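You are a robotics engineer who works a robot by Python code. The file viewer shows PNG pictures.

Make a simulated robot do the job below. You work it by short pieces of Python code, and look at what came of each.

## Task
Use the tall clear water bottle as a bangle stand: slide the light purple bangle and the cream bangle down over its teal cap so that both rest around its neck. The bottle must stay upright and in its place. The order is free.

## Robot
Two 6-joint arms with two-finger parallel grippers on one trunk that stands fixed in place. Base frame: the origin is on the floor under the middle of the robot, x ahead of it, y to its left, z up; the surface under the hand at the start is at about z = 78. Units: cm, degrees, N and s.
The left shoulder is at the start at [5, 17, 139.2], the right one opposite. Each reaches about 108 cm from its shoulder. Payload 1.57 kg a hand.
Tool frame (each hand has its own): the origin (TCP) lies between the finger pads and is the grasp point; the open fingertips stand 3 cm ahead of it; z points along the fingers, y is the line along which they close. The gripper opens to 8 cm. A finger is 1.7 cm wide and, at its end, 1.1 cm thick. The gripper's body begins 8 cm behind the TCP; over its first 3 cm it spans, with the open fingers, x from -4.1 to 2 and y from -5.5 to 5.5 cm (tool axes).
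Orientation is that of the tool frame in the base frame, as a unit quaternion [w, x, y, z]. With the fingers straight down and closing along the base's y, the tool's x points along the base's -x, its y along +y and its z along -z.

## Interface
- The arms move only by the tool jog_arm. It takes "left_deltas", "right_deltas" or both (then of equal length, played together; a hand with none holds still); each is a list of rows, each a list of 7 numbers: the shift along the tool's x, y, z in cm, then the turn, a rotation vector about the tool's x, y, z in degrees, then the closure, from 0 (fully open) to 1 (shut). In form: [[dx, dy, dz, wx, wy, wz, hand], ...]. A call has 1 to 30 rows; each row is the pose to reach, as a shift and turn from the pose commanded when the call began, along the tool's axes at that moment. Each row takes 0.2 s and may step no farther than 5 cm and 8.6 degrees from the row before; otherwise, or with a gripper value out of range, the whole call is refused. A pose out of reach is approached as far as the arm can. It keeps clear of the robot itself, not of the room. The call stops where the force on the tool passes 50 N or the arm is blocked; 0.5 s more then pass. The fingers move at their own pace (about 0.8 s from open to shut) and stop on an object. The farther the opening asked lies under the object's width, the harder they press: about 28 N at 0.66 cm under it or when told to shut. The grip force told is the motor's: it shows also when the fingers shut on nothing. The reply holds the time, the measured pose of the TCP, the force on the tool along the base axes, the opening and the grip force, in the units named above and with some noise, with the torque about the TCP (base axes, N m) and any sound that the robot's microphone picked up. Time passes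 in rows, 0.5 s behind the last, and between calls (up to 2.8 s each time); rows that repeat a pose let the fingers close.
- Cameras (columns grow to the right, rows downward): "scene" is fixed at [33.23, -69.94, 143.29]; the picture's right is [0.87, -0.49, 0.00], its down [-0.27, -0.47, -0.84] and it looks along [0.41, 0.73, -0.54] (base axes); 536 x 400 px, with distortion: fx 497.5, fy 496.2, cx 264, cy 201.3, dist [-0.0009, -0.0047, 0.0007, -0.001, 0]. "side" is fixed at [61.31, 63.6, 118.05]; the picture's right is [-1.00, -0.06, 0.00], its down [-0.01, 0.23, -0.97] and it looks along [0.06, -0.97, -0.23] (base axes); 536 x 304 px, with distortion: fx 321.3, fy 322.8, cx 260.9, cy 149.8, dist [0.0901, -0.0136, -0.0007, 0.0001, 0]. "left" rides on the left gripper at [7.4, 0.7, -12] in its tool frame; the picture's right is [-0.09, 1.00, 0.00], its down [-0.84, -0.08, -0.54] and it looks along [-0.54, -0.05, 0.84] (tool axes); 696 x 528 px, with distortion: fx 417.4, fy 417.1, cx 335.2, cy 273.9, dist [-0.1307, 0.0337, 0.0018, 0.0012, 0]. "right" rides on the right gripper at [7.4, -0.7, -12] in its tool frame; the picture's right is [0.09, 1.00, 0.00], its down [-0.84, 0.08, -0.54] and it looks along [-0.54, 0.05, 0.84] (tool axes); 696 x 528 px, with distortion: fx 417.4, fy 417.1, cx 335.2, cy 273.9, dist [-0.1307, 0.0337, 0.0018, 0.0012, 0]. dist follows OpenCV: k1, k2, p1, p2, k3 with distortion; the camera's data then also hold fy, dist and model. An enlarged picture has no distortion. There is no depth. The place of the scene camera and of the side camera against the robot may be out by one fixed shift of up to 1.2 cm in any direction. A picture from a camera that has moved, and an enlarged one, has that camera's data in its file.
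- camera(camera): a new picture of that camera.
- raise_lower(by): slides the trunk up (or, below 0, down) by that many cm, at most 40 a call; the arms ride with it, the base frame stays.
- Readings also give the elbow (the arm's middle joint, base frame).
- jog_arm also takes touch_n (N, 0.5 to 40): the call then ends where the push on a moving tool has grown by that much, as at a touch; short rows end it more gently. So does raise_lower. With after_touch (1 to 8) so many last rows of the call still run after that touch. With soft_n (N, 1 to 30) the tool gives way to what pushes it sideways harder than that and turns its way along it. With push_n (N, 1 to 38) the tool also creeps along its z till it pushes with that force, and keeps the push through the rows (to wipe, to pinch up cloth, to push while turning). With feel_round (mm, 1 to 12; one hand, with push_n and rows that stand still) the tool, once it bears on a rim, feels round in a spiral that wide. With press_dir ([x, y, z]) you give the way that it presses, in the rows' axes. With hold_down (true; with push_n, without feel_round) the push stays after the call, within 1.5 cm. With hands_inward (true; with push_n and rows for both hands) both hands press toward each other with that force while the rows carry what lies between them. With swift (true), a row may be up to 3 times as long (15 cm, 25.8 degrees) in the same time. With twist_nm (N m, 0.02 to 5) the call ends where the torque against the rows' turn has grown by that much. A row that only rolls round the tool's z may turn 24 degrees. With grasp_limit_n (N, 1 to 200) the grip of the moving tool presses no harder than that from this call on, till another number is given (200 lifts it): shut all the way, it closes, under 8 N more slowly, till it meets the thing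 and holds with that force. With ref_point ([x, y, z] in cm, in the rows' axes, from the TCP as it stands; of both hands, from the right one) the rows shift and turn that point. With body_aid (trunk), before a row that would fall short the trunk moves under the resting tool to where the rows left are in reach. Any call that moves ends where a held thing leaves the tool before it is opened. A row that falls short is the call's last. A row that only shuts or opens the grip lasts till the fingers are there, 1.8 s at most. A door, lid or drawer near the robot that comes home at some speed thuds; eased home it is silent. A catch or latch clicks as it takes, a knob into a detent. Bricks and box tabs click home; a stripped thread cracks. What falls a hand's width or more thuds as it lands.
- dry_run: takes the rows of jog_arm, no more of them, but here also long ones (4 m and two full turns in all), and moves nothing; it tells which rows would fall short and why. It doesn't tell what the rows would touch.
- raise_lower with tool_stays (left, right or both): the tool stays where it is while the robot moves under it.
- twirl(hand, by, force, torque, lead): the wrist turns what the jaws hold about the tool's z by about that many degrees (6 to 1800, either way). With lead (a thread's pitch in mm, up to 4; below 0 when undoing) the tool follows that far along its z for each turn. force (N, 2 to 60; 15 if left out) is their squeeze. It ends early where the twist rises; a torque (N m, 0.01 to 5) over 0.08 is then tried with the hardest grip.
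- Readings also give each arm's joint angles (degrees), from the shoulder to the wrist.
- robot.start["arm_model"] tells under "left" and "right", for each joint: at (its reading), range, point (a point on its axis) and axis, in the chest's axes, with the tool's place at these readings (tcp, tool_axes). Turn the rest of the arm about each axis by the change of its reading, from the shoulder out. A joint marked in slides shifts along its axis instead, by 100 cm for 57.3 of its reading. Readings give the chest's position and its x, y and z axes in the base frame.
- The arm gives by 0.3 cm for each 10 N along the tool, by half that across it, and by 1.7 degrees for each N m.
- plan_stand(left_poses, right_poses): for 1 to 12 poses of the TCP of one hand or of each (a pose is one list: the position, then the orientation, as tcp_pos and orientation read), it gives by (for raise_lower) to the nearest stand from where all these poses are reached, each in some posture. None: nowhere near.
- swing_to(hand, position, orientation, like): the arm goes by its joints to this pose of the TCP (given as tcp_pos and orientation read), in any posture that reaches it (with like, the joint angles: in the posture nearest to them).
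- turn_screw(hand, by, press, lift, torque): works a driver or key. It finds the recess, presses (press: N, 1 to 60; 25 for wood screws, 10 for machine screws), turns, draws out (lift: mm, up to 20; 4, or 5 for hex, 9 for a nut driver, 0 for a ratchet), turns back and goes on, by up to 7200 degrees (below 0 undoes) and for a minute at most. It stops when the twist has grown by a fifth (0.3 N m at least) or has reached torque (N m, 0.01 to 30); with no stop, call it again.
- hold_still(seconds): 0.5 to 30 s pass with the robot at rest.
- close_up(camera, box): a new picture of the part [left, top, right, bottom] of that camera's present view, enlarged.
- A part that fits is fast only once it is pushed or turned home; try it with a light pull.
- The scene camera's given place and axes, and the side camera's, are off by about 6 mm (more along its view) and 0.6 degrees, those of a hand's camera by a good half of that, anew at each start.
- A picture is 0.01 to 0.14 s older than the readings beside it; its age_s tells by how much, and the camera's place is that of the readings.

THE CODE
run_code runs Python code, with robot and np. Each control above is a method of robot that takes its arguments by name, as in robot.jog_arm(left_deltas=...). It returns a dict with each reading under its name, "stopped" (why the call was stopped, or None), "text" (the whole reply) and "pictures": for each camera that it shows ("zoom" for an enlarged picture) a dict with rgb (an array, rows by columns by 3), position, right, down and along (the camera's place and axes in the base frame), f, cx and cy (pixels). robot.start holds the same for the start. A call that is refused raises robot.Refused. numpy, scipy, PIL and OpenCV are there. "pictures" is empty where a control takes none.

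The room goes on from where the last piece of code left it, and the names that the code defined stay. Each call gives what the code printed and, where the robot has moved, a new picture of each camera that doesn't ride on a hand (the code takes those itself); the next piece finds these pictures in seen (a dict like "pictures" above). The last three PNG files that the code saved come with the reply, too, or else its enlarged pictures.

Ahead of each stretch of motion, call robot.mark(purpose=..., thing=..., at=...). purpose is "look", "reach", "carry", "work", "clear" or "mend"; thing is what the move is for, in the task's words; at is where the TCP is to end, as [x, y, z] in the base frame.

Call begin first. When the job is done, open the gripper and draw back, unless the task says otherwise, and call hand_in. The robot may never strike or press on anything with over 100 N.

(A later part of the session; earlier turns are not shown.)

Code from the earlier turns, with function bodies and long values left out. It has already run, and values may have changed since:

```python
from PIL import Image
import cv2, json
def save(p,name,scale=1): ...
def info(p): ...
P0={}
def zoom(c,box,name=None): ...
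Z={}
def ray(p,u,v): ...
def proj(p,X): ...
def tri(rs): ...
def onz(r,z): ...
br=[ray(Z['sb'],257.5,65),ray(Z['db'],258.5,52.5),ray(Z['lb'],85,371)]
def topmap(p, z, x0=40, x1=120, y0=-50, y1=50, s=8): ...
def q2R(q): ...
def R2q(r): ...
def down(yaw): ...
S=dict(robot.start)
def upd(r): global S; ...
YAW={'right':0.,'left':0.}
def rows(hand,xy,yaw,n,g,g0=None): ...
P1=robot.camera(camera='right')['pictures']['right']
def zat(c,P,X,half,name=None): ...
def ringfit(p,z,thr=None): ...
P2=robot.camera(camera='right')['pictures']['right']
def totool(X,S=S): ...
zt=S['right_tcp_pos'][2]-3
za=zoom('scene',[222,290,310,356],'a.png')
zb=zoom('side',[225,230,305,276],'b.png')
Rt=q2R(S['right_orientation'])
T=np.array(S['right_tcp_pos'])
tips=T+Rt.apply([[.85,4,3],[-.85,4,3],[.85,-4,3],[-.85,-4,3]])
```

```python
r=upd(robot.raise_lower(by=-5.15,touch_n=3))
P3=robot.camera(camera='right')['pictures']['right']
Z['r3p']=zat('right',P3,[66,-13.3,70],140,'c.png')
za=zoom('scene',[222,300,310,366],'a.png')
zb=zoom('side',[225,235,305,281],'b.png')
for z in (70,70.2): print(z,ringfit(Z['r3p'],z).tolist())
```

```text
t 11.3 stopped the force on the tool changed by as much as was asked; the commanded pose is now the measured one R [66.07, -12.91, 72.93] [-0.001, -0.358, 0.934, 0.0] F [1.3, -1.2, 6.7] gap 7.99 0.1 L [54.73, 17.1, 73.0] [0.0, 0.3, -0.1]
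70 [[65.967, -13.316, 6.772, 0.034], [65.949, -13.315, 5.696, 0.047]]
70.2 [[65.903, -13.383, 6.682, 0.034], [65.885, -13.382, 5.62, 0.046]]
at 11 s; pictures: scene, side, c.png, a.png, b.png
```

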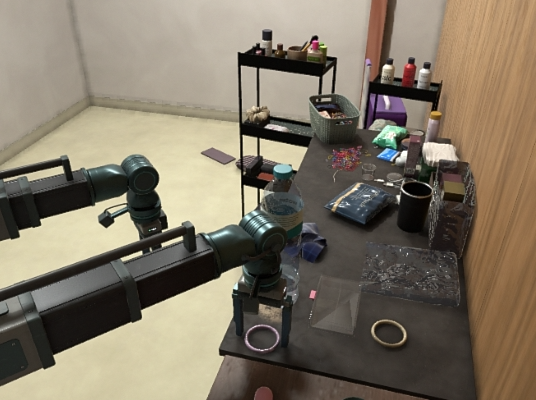

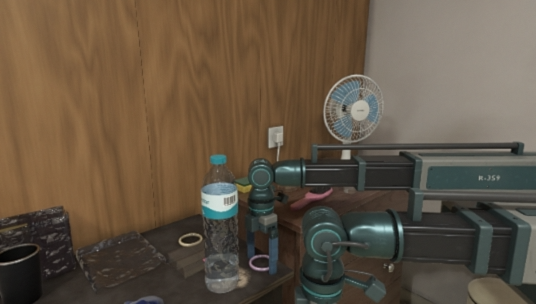

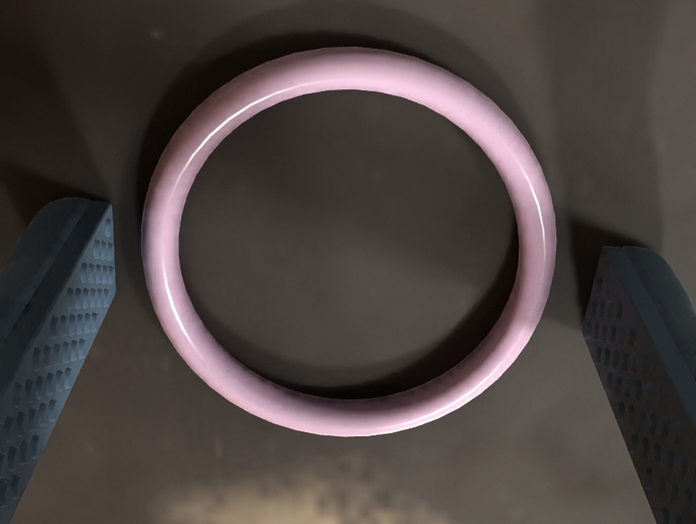

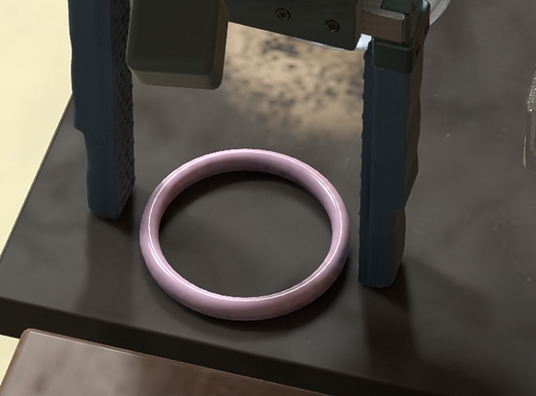

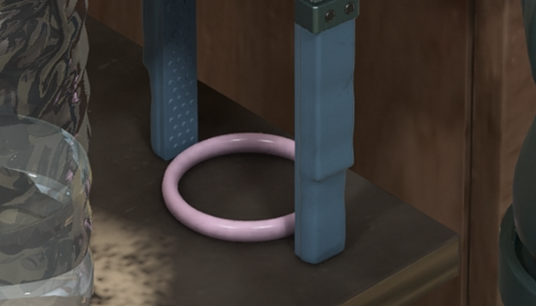

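```python
r=upd(robot.jog_arm(right_deltas=[[0,0,0,0,0,0,0.35]],grasp_limit_n=14))
P4=robot.camera(camera='right')['pictures']['right']
Z['r4p']=zat('right',P4,[66,-13.3,70],140,'c.png')
print(ringfit(Z['r4p'],70.1).tolist())
```

```text
t 12.4 stopped None R [66.18, -12.79, 73.05] [-0.001, -0.358, 0.934, -0.002] F [0.3, -0.6, 0.6] gap 6.66 12.8 L [54.75, 17.1, 73.05] [-0.3, 0.0, 0.5]
[[65.822, -13.144, 6.772, 0.033], [65.815, -13.149, 5.688, 0.045]]
at 12 s; pictures: scene, side, c.png
```

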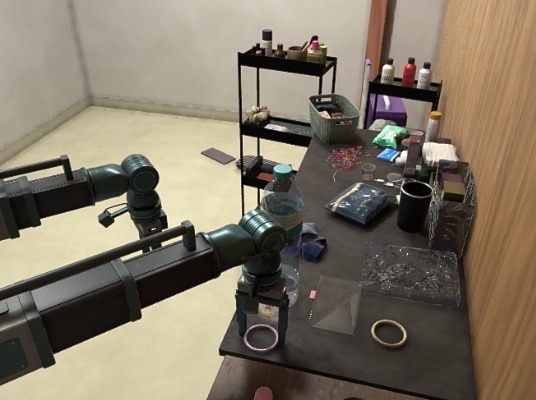

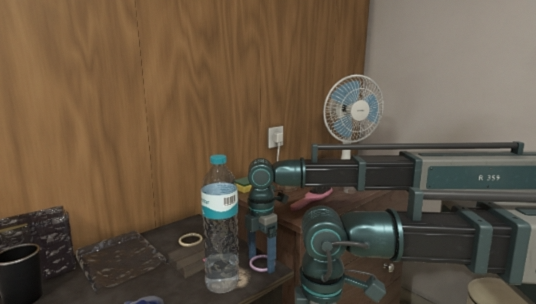

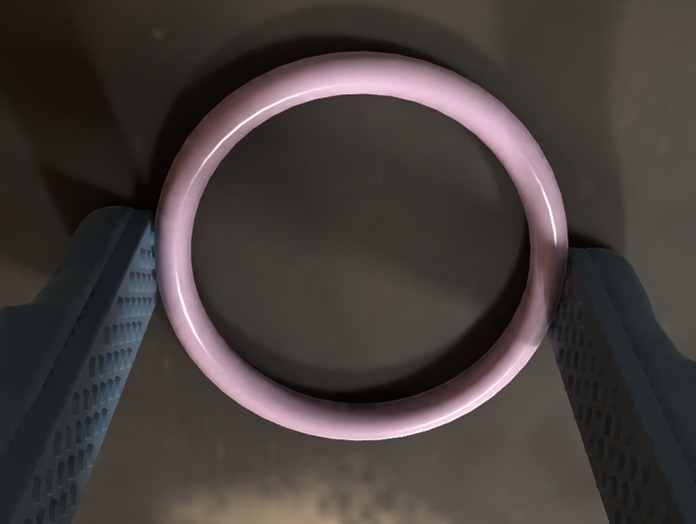

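```python
robot.mark(purpose='carry',thing='light purple bangle',at=[75.1,-5.0,100.0])
r=upd(robot.raise_lower(by=33.5))
P5=robot.camera(camera='right')['pictures']['right']; save(P5,'a.png')
T=np.array(S['right_tcp_pos'])
Z['r5p']=zat('right',P5,T-[0.2,0.3,3],140)
f=ringfit(Z['r5p'],T[2]-2.95); print(f.tolist(),totool([f[0,0],f[0,1],T[2]-2.95]))
za=zoom('scene',[215,125,345,222],'b.png')
zb=zoom('side',[180,115,310,189],'c.png')
Rt=q2R(S['right_orientation'])
tips=T+Rt.apply([[.85,3.33,3],[-.85,3.33,3],[.85,-3.33,3],[-.85,-3.33,3],[0,0,2.6]])
print(proj(za,tips).round(),proj(zb,tips).round())
```

```text
t 16.8 stopped None R [66.04, -12.86, 106.54] [-0.001, -0.358, 0.934, -0.002] F [0.3, 0.4, -0.5] gap 6.66 13.2 L [54.8, 16.88, 106.56] [0.5, 0.6, 0.8]
[[64.74, -11.913, 6.793, 1.406], [64.132, -14.702, 0.296, 0.049]] [0.32 1.58 2.95]
[[127. 250.]
 [143. 228.]
 [295. 279.]
 [308. 256.]
 [217. 244.]] [[377.  84.]
 [354.  88.]
 [306.  68.]
 [283.  71.]
 [329.  71.]]
at 17 s; pictures: scene, side, a.png, b.png, c.png
```

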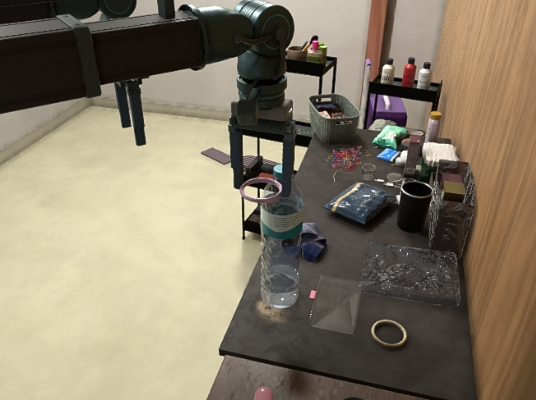

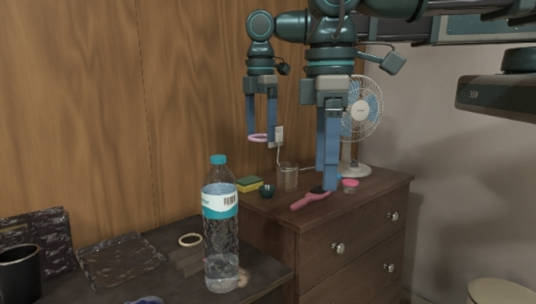

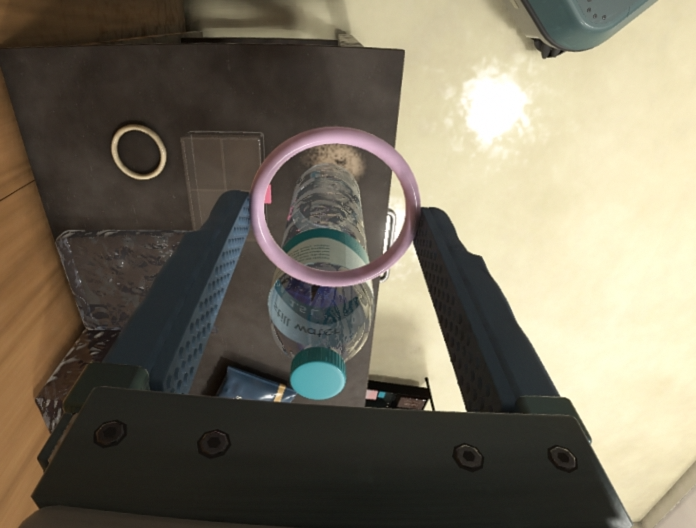

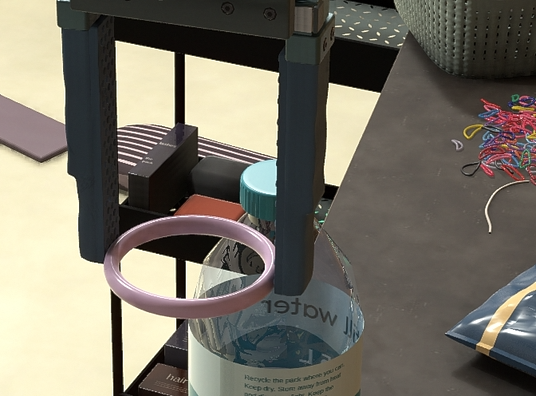

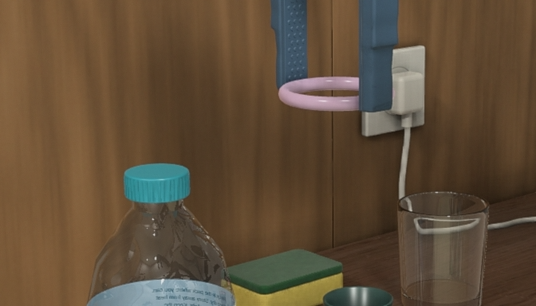

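```python
Z['r5b']=zat('right',P5,[75.1,-5,101.2],60,'a.png')
sc=ray(Z['sb'],257.5,65); uv=proj(za,sc[0]+sc[1]*80)[0]; print(uv)
rs=[ray(za,uv[0]+25,uv[1]-17),ray(zb,157-5,171-22.5*1.05)]
print(tri(rs))
for z in (100.5,101,101.5): print(z,onz(ray(Z['r1b'],377,269),z),onz(ray(P5,317.5,380.5),z),onz(rs[0],z))
# bottle profile from the side view
p=Z['db']; dep=np.dot(np.array([75,-5,99])-np.array(p['position']),p['along']); k=dep/p['f']; print('cm/px',k)
zoom('side',[190,148,250,192],'b.png')
```

```text
[279.43356029 177.52651161]
(array([ 75.02,  -4.73, 101.22]), [0.05, 0.05])
100.5 [ 75.08  -4.8  100.5 ] [ 75.05  -4.79 100.5 ] [ 75.82  -3.55 100.5 ]
101 [ 74.84  -5.03 101.  ] [ 74.66  -5.16 101.  ] [ 75.32  -4.33 101.  ]
101.5 [ 74.6   -5.27 101.5 ] [ 74.28  -5.54 101.5 ] [ 74.82  -5.1  101.5 ]
cm/px 0.04967395421220085
at 17 s; pictures: a.png, b.png
```

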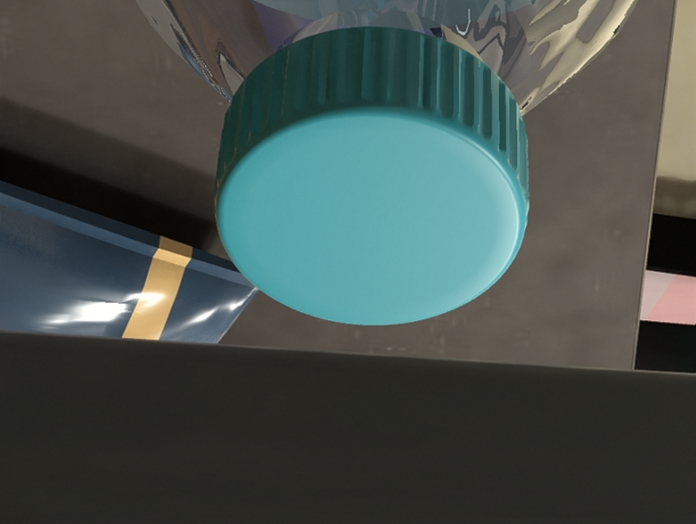

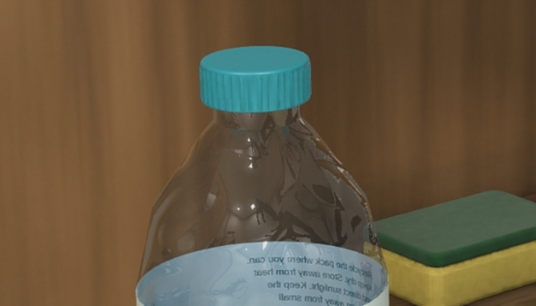

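```python
r=upd(robot.jog_arm(right_deltas=rows('right',[75.15,-4.65],42,7,0.35)))
def check():
    global za,zb,P6,zc
    T=np.array(S['right_tcp_pos'])
    P6=robot.camera(camera='right')['pictures']['right']
    zc=zat('right',P6,T-[0,0,4],140,'a.png')
    za=zoom('scene',[228,135,338,217],'b.png')
    zb=zoom('side',[165,125,275,188],'c.png')
check()
print(proj(zc,[75.05,-4.8,100.6]))
```

```text
t 19.1 stopped None R [75.24, -4.72, 106.41] [-0.001, -0.358, 0.934, -0.002] F [-0.4, 0.1, 0.0] gap 6.66 13.3 L [54.79, 16.91, 106.51] [0.0, -0.2, -0.1]
[[355.14177475 220.96962486]]
at 19 s; pictures: scene, side, a.png, b.png, c.png
```

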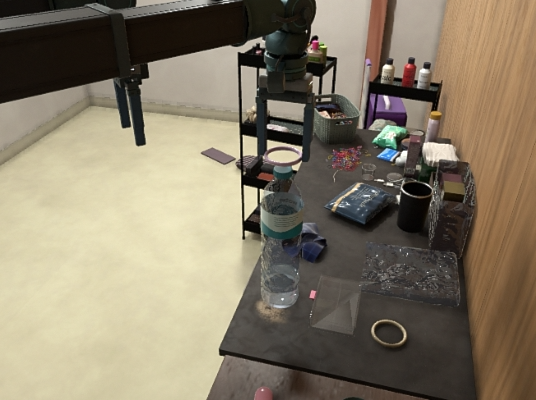

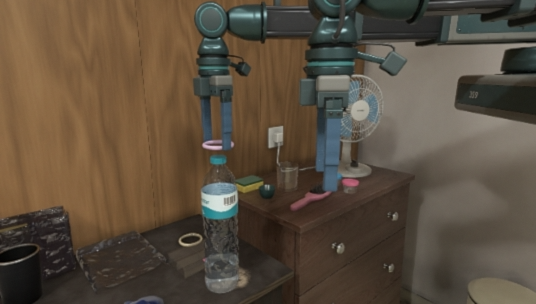

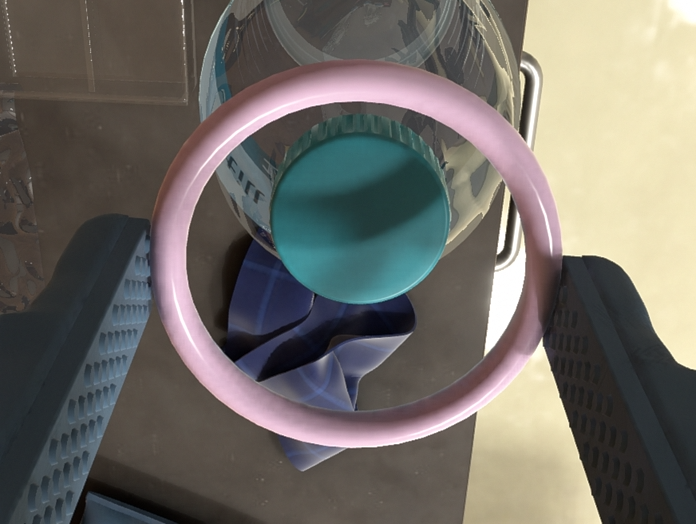

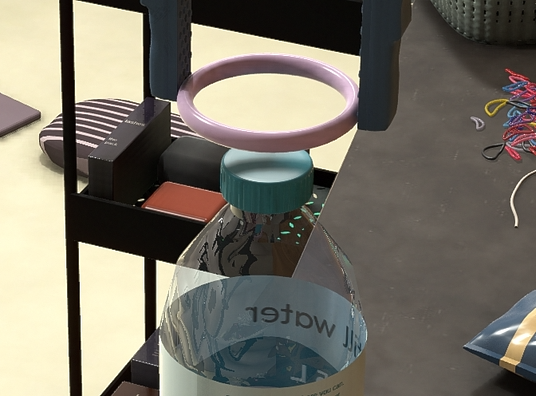

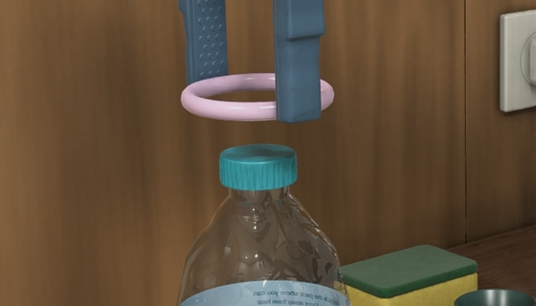

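```python
r=upd(robot.raise_lower(by=-6.1,touch_n=2))
def check():
    global za,zb,P6,zc
    T=np.array(S['right_tcp_pos'])
    P6=robot.camera(camera='right')['pictures']['right']
    zc=zat('right',P6,T-[0,0,4],140,'a.png')
    za=zoom('scene',[228,140,338,222],'b.png')
    zb=zoom('side',[165,133,275,196],'c.png')
check()
```

```text
t 23.7 stopped None R [75.21, -4.67, 100.39] [0.0, -0.358, 0.934, -0.002] F [-0.3, 0.5, 0.2] gap 6.66 12.8 L [54.91, 17.05, 100.52] [0.2, -0.6, -0.1]
at 24 s; pictures: scene, side, a.png, b.png, c.png
```

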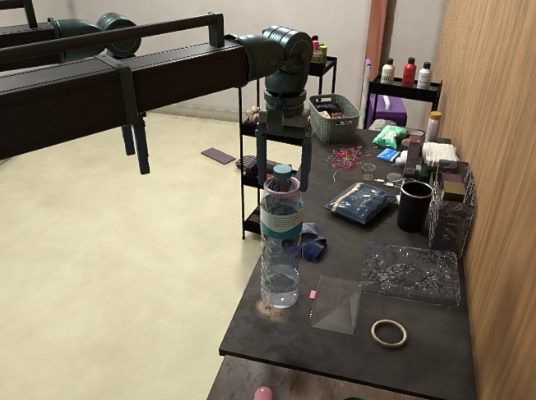

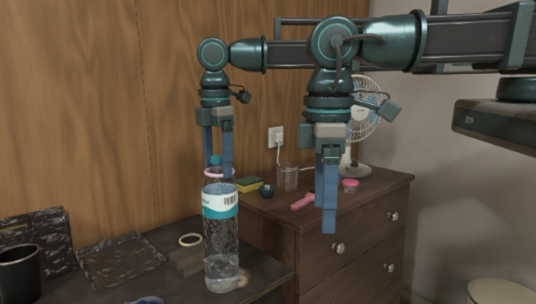

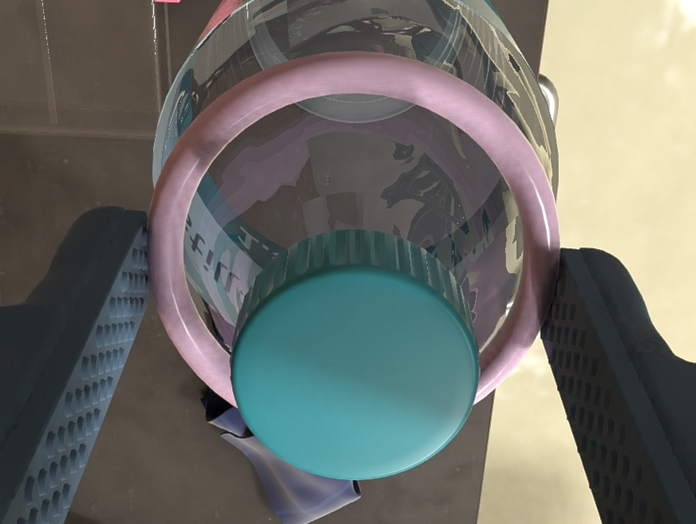

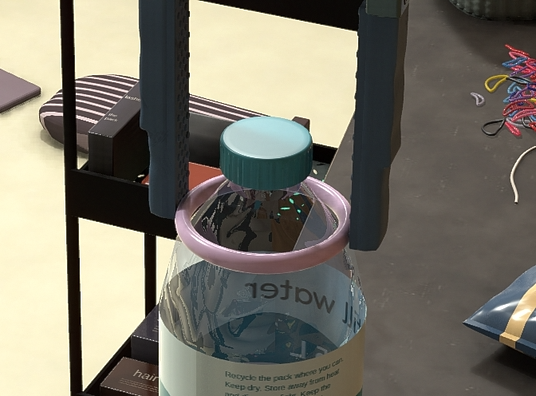

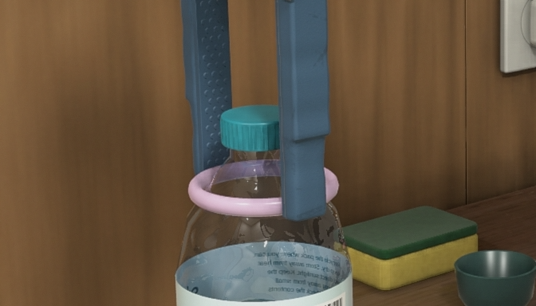

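```python
robot.mark(purpose='clear',thing='light purple bangle',at=[75.2,-4.7,106.5])
r=upd(robot.jog_arm(right_deltas=[[0,0,0,0,0,0,0]]))
assert S['right_finger_gap']>7.7
r=upd(robot.raise_lower(by=6.1))
check()
save(P6,'a.png')
for z in (70,73): print([onz(ray(P1,*uv),z) for uv in [(207,114),(276,113),(274,208)]])
print(ringfit(Z['r1c'],70.1))
```

```text
t 24.9 stopped None R [75.19, -4.65, 100.53] [-0.001, -0.358, 0.934, -0.002] F [-0.1, 0.3, 0.5] gap 7.98 0.1 L [54.91, 17.05, 100.52] [-0.4, 0.5, -0.4]
t 26.2 stopped None R [75.25, -4.67, 106.45] [-0.001, -0.358, 0.934, -0.002] F [0.1, -0.1, 0.5] gap 7.98 0.0 L [54.75, 17.03, 106.42] [0.0, -1.0, -0.7]
[array([ 82.15, -22.03,  70.  ]), array([ 75.09, -15.42,  70.  ]), array([85.67, -5.77, 70.  ])]
[array([ 81.09, -21.84,  73.  ]), array([ 74.39, -15.57,  73.  ]), array([84.43, -6.4 , 73.  ])]
[[ 8.7965e+01 -2.4362e+01  6.7830e+00  3.8000e-02]
 [ 8.7936e+01 -2.4366e+01  5.5830e+00  3.4000e-02]]
at 26 s; pictures: scene, side, b.png, c.png, a.png
```

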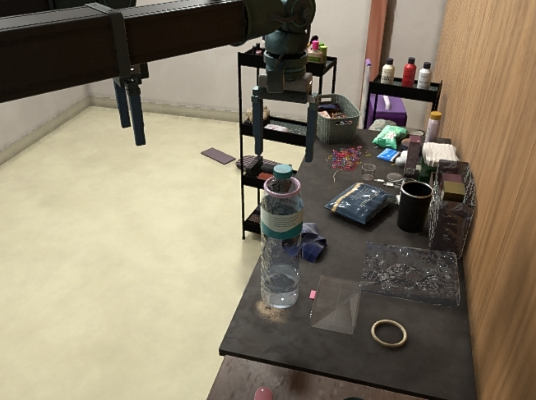

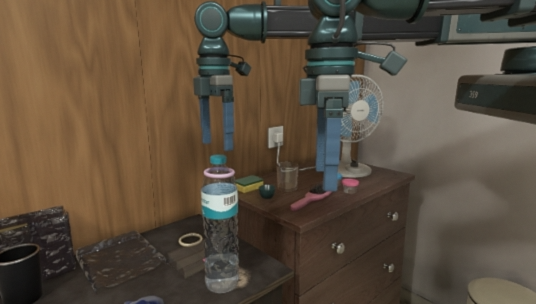

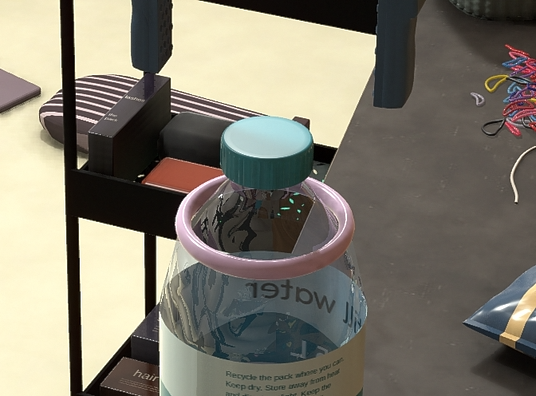

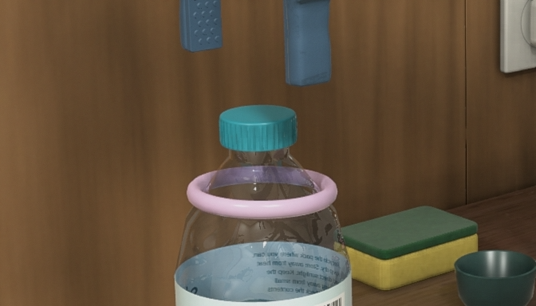

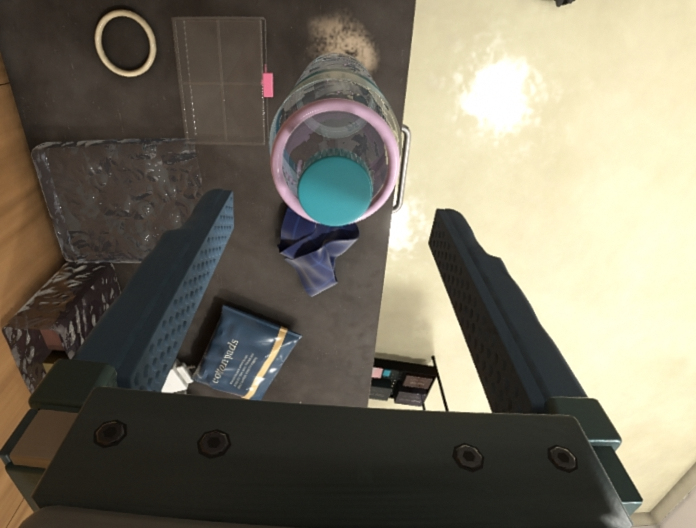

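```python
Z['r6c']=zoom('right',[65,0,185,91])
print(ringfit(Z['r6c'],70.1).tolist())
robot.mark(purpose='reach',thing='cream bangle',at=[88.15,-24.1,73.05])
rr=rows('right',[88.15,-24.1],-10,10,0)
print(robot.dry_run(right_deltas=rr)['text'])
r=upd(robot.jog_arm(right_deltas=rr)); YAW['right']=-10
P7=robot.camera(camera='right')['pictures']['right']; save(P7,'a.png')
Z['r7c']=zat('right',P7,[88.1,-24.2,70.1],65,'b.png')
f=ringfit(Z['r7c'],70.1); print(f.tolist(),totool([f[0,0],f[0,1],70.1]))
```

```text
[[87.943, -24.224, 6.812, 0.024], [87.918, -24.212, 5.538, 0.025]]
every row is in reach
t 28.7 stopped None R [88.17, -24.11, 106.47] [0.0, 0.087, 0.996, -0.002] F [-0.4, -0.2, -0.2] gap 7.98 0.2 L [54.72, 16.99, 106.43] [0.6, 0.2, -0.3]
[[87.864, -24.317, 6.776, 0.008], [87.86, -24.318, 5.597, 0.007]] [ 0.28 -0.11 36.37]
at 29 s; pictures: scene, side, a.png, b.png
```

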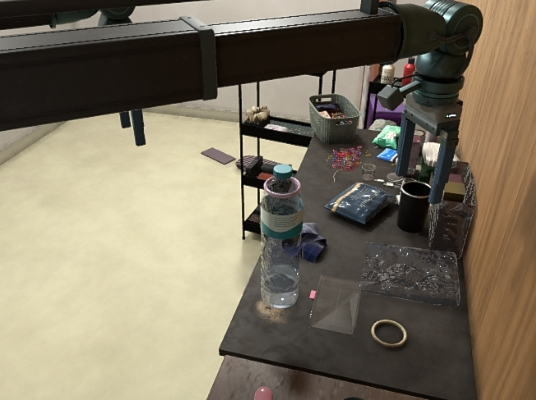

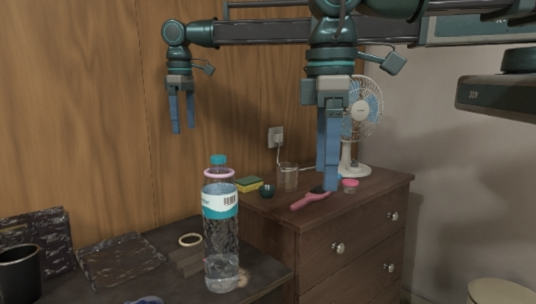

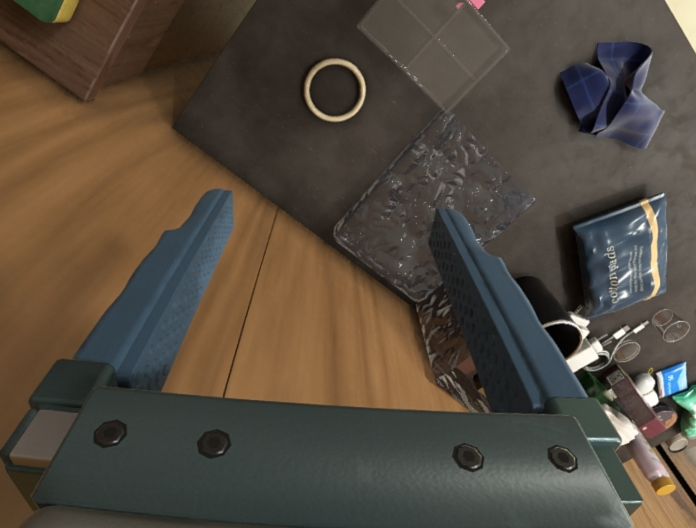

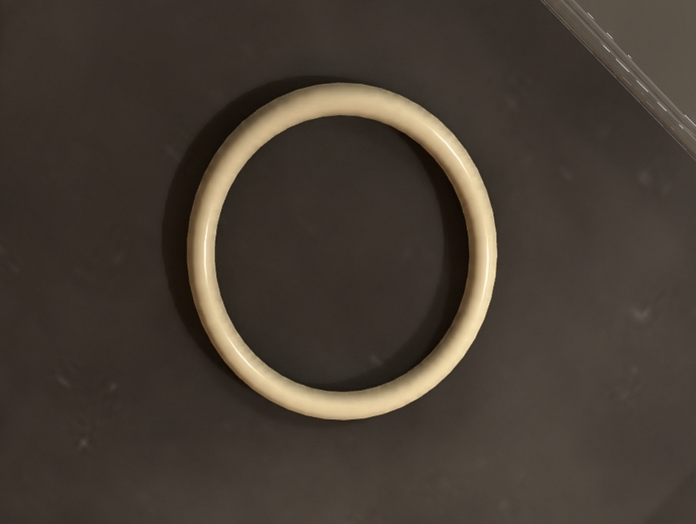

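```python
r=upd(robot.raise_lower(by=-31.4))
assert r['stopped'] is None
P8=robot.camera(camera='right')['pictures']['right']
Z['r8c']=zat('right',P8,[87.9,-24.2,70.1],140,'a.png')
f=ringfit(Z['r8c'],70.1); off=totool([f[1,0],f[1,1],70.1]); print(f.tolist(),off)
if abs(off[0]-0.31)<0.3 and abs(off[1]+0.07)<0.3:
    r=upd(robot.raise_lower(by=73.03-S['right_tcp_pos'][2],touch_n=3))
    P8=robot.camera(camera='right')['pictures']['right']
    Z['r9c']=zat('right',P8,[87.9,-24.2,70.1],140,'a.png')
zoom('scene',[345,295,433,361],'b.png');zoom('side',[150,215,230,261],'c.png')
```

```text
t 32.7 stopped None R [88.08, -24.03, 75.02] [0.0, 0.084, 0.996, -0.003] F [0.0, 0.0, -0.6] gap 7.98 0.1 L [54.72, 16.96, 75.16] [0.0, -0.6, 0.2]
[[87.804, -24.203, 6.791, 0.036], [87.786, -24.17, 5.634, 0.045]] [ 0.27 -0.16  4.92]
t 34.7 stopped None R [87.95, -24.08, 73.16] [0.0, 0.084, 0.996, -0.003] F [0.4, 0.7, 0.3] gap 7.98 0.2 L [54.8, 16.94, 73.11] [0.5, 0.1, -0.6]
at 35 s; pictures: scene, side, a.png, b.png, c.png
```

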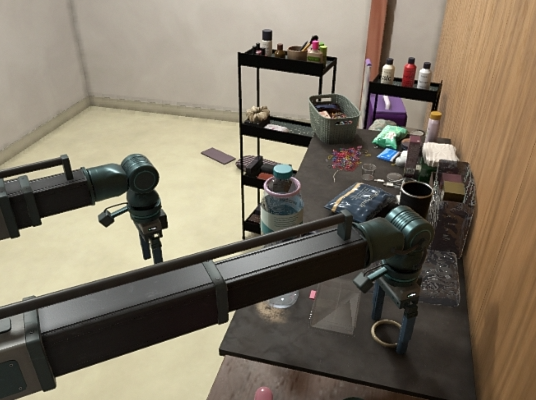

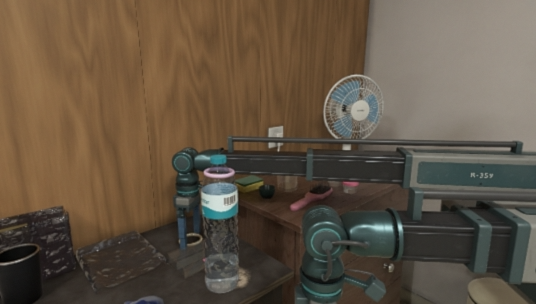

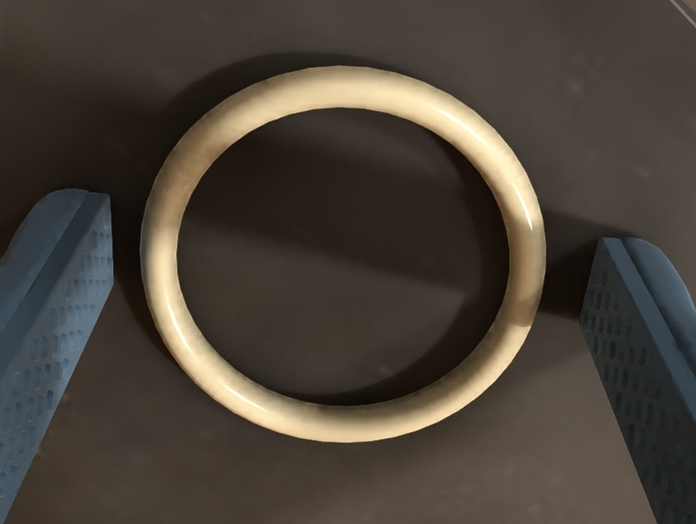

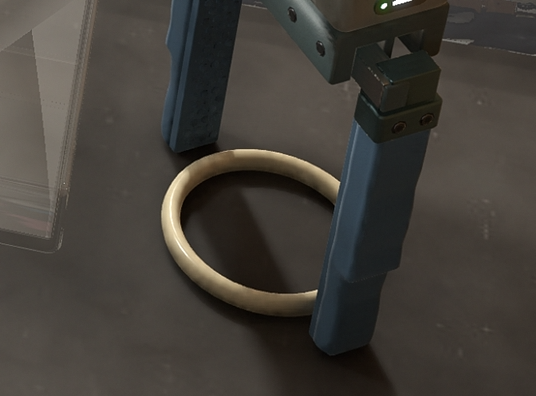

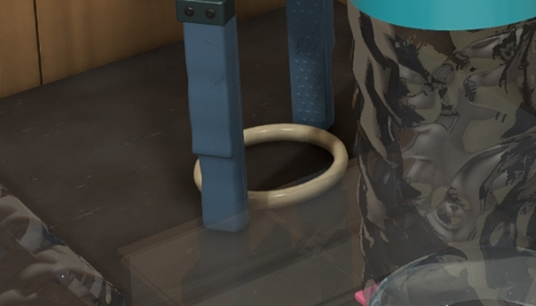

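```python
r=upd(robot.jog_arm(right_deltas=[[0,0,0,0,0,0,0.35]],grasp_limit_n=14))
if 6.3<S['right_finger_gap']<6.9 and S['right_finger_force']>8:
    robot.mark(purpose='carry',thing='cream bangle',at=[75.1,-4.8,101.2])
    r=upd(robot.raise_lower(by=33.4))
T=np.array(S['right_tcp_pos'])
P9=robot.camera(camera='right')['pictures']['right']
zc=zat('right',P9,T-[0.2,0,3],140,'a.png')
zat('scene',P0['scene'],T-[0,0,3],50,'b.png');zat('side',P0['side'],T-[0,0,3],50,'c.png')
```

```text
t 36.1 stopped None R [88.0, -24.08, 73.16] [-0.003, 0.085, 0.996, -0.002] F [0.8, 0.0, -1.2] gap 6.6 11.9 L [54.81, 16.94, 73.11] [0.3, 0.3, -0.1]
t 40.4 stopped None R [88.02, -24.17, 106.47] [-0.003, 0.085, 0.996, -0.002] F [-0.1, 0.1, 0.0] gap 6.6 12.0 L [54.84, 16.84, 106.48] [0.0, 0.7, 0.0]
at 40 s; pictures: scene, side, a.png, b.png, c.png
```

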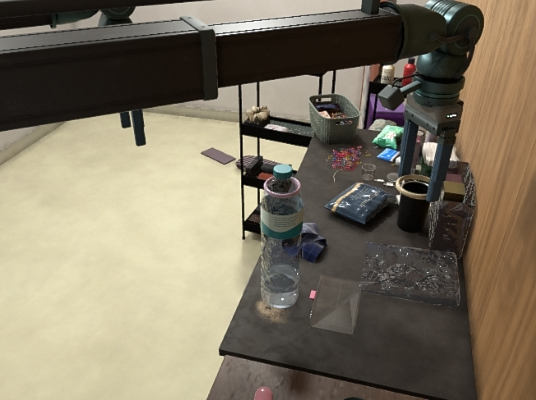

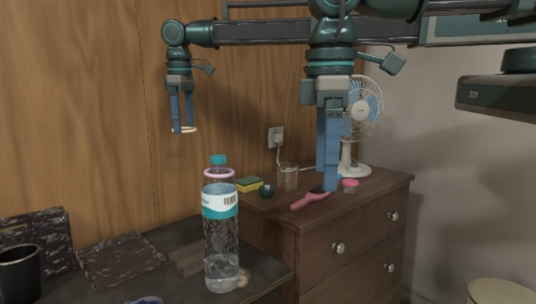

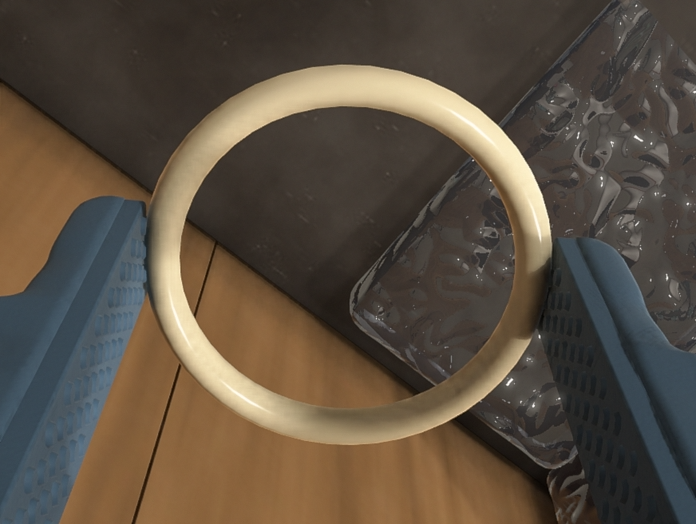

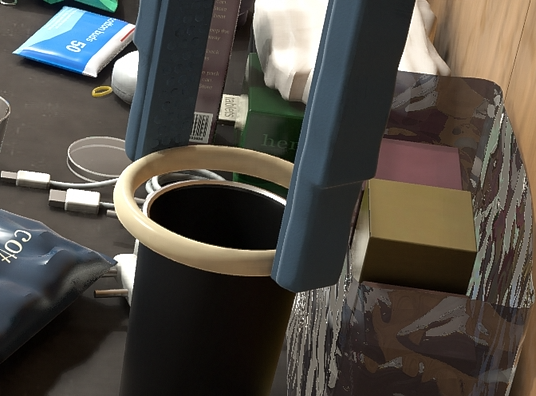

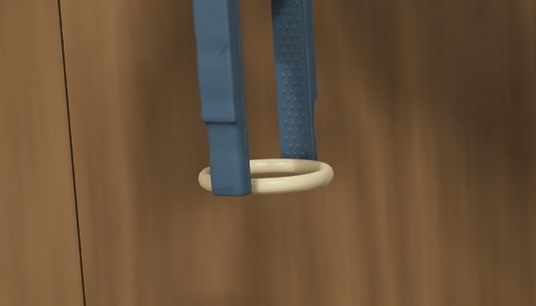

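```python
r=upd(robot.jog_arm(right_deltas=rows('right',[74.92,-4.78],-10,10,0.35)))
check()
```

```text
t 42.9 stopped None R [74.81, -4.82, 106.47] [-0.003, 0.085, 0.996, -0.002] F [-0.4, -0.9, 0.8] gap 6.6 11.7 L [54.85, 16.87, 106.49] [-0.2, -0.6, 0.1]
at 43 s; pictures: scene, side, a.png, b.png, c.png
```

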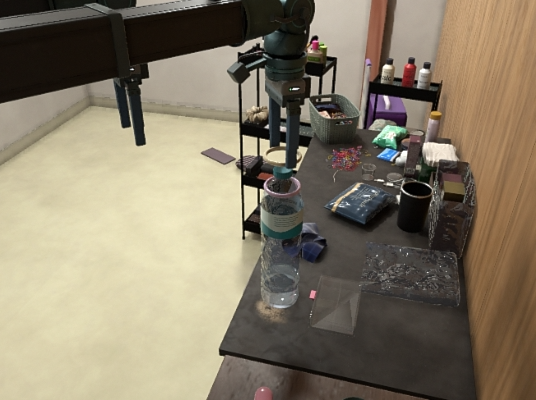

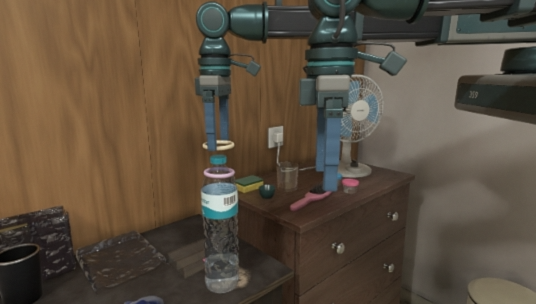

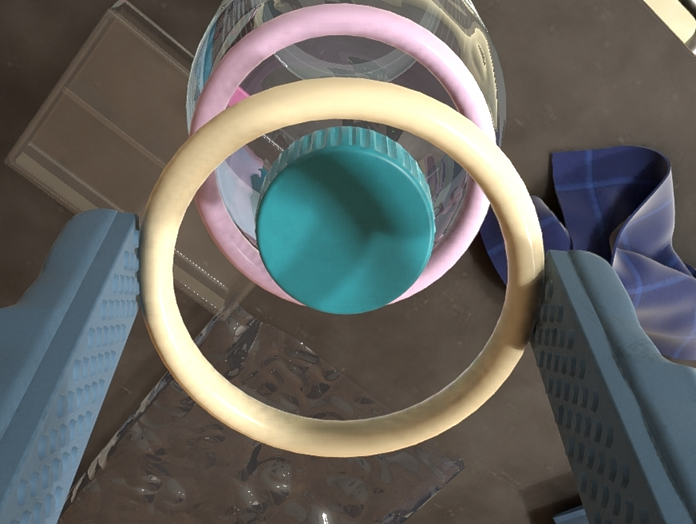

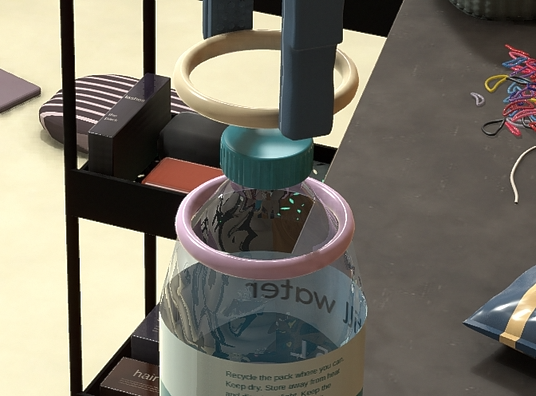

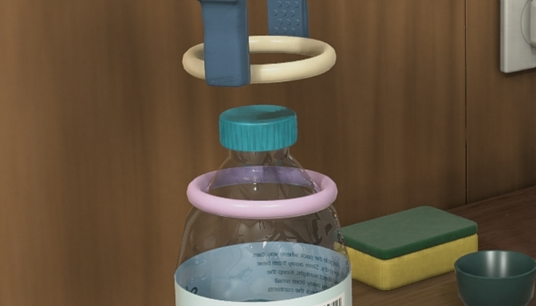

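```python
r=upd(robot.raise_lower(by=-5.1,touch_n=2))
check()
```

```text
t 46.7 stopped None R [74.76, -4.78, 101.47] [-0.003, 0.085, 0.996, -0.002] F [0.3, 0.2, 0.2] gap 6.6 12.1 L [54.81, 16.94, 101.38] [0.9, 1.6, -0.7]
at 47 s; pictures: scene, side, a.png, b.png, c.png
```

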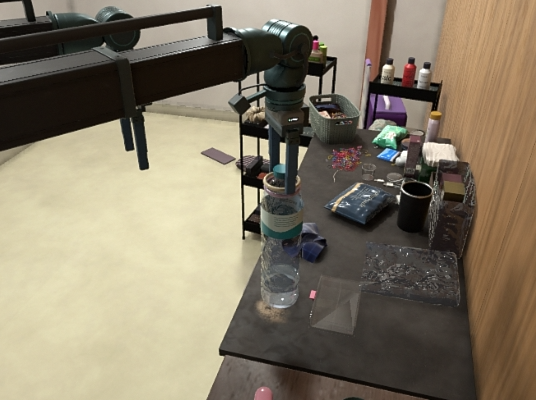

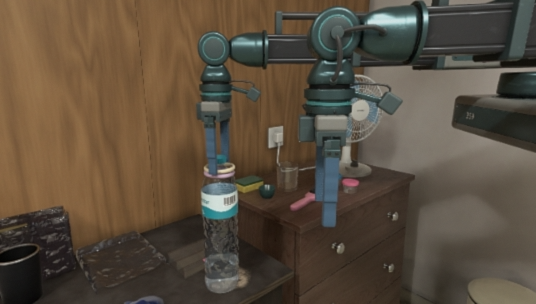

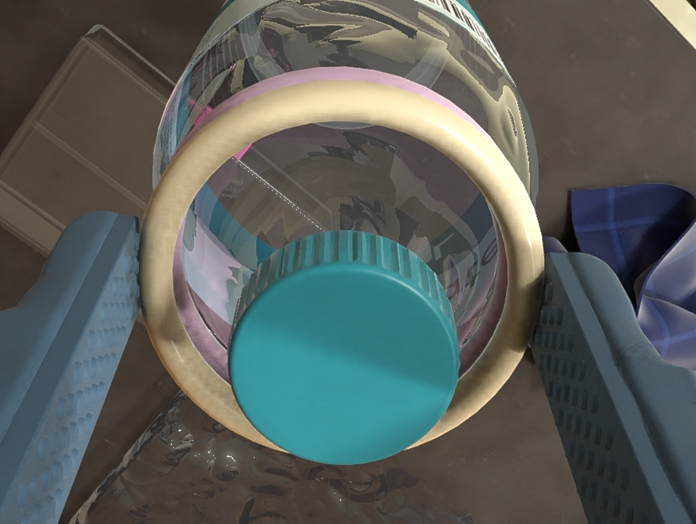

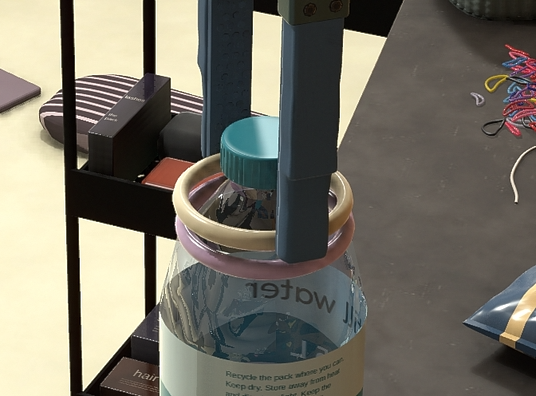

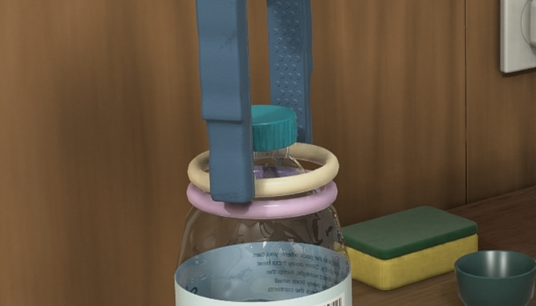

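```python
robot.mark(purpose='clear',thing='cream bangle',at=[74.8,-4.8,117.4])
r=upd(robot.jog_arm(right_deltas=[[0,0,0,0,0,0,0]]))
assert S['right_finger_gap']>7.7
r=upd(robot.raise_lower(by=16))
zoom('scene',[228,140,338,222],'b.png');zoom('side',[165,133,275,196],'c.png')
e=robot.camera(camera='scene')['pictures']['scene']
Image.fromarray(np.hstack([P0['scene']['rgb'][150:,200:480],e['rgb'][150:,200:480]]).astype(np.uint8)).resize((1120,500)).save('a.png')
```

```text
t 47.2 stopped None R [74.73, -4.81, 101.48] [-0.004, 0.085, 0.996, -0.002] F [0.2, -0.2, 0.2] gap 8.02 0.0 L [54.81, 16.96, 101.39] [0.0, -0.1, -0.7]
t 49.6 stopped None R [74.9, -4.83, 117.43] [-0.004, 0.085, 0.996, -0.002] F [-0.5, 0.0, 0.9] gap 8.02 0.1 L [54.94, 16.86, 117.4] [-0.2, -0.3, -0.1]
at 50 s; pictures: scene, side, b.png, c.png, a.png
```

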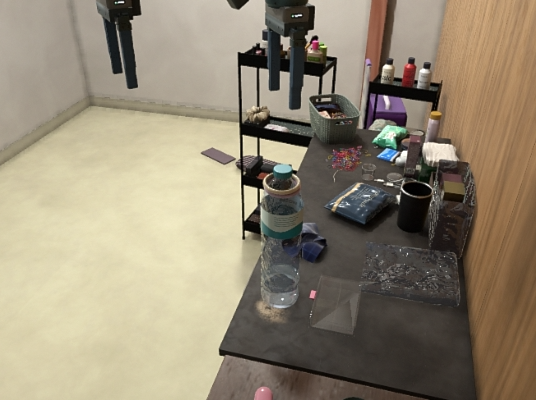

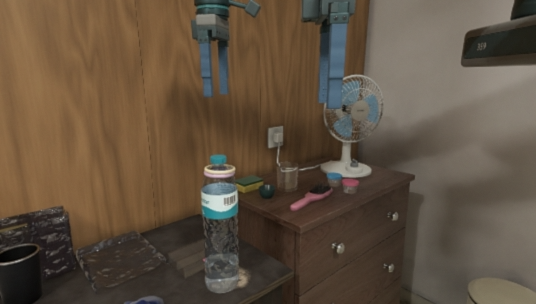

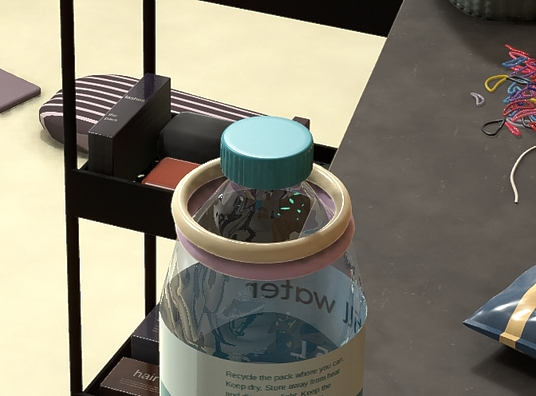

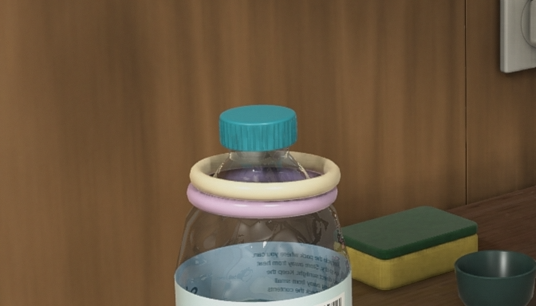

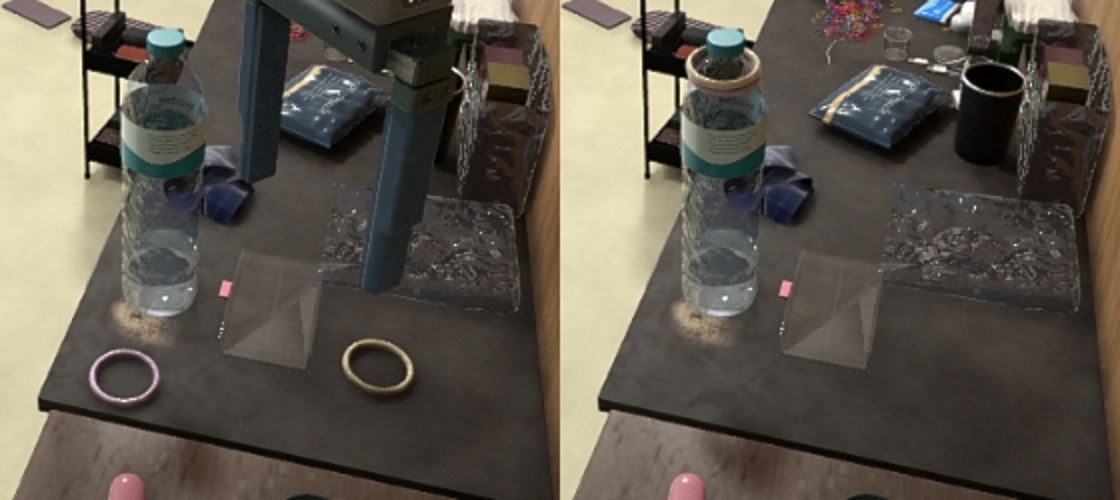

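Request:
hand_in()

```text
Handed in.
```

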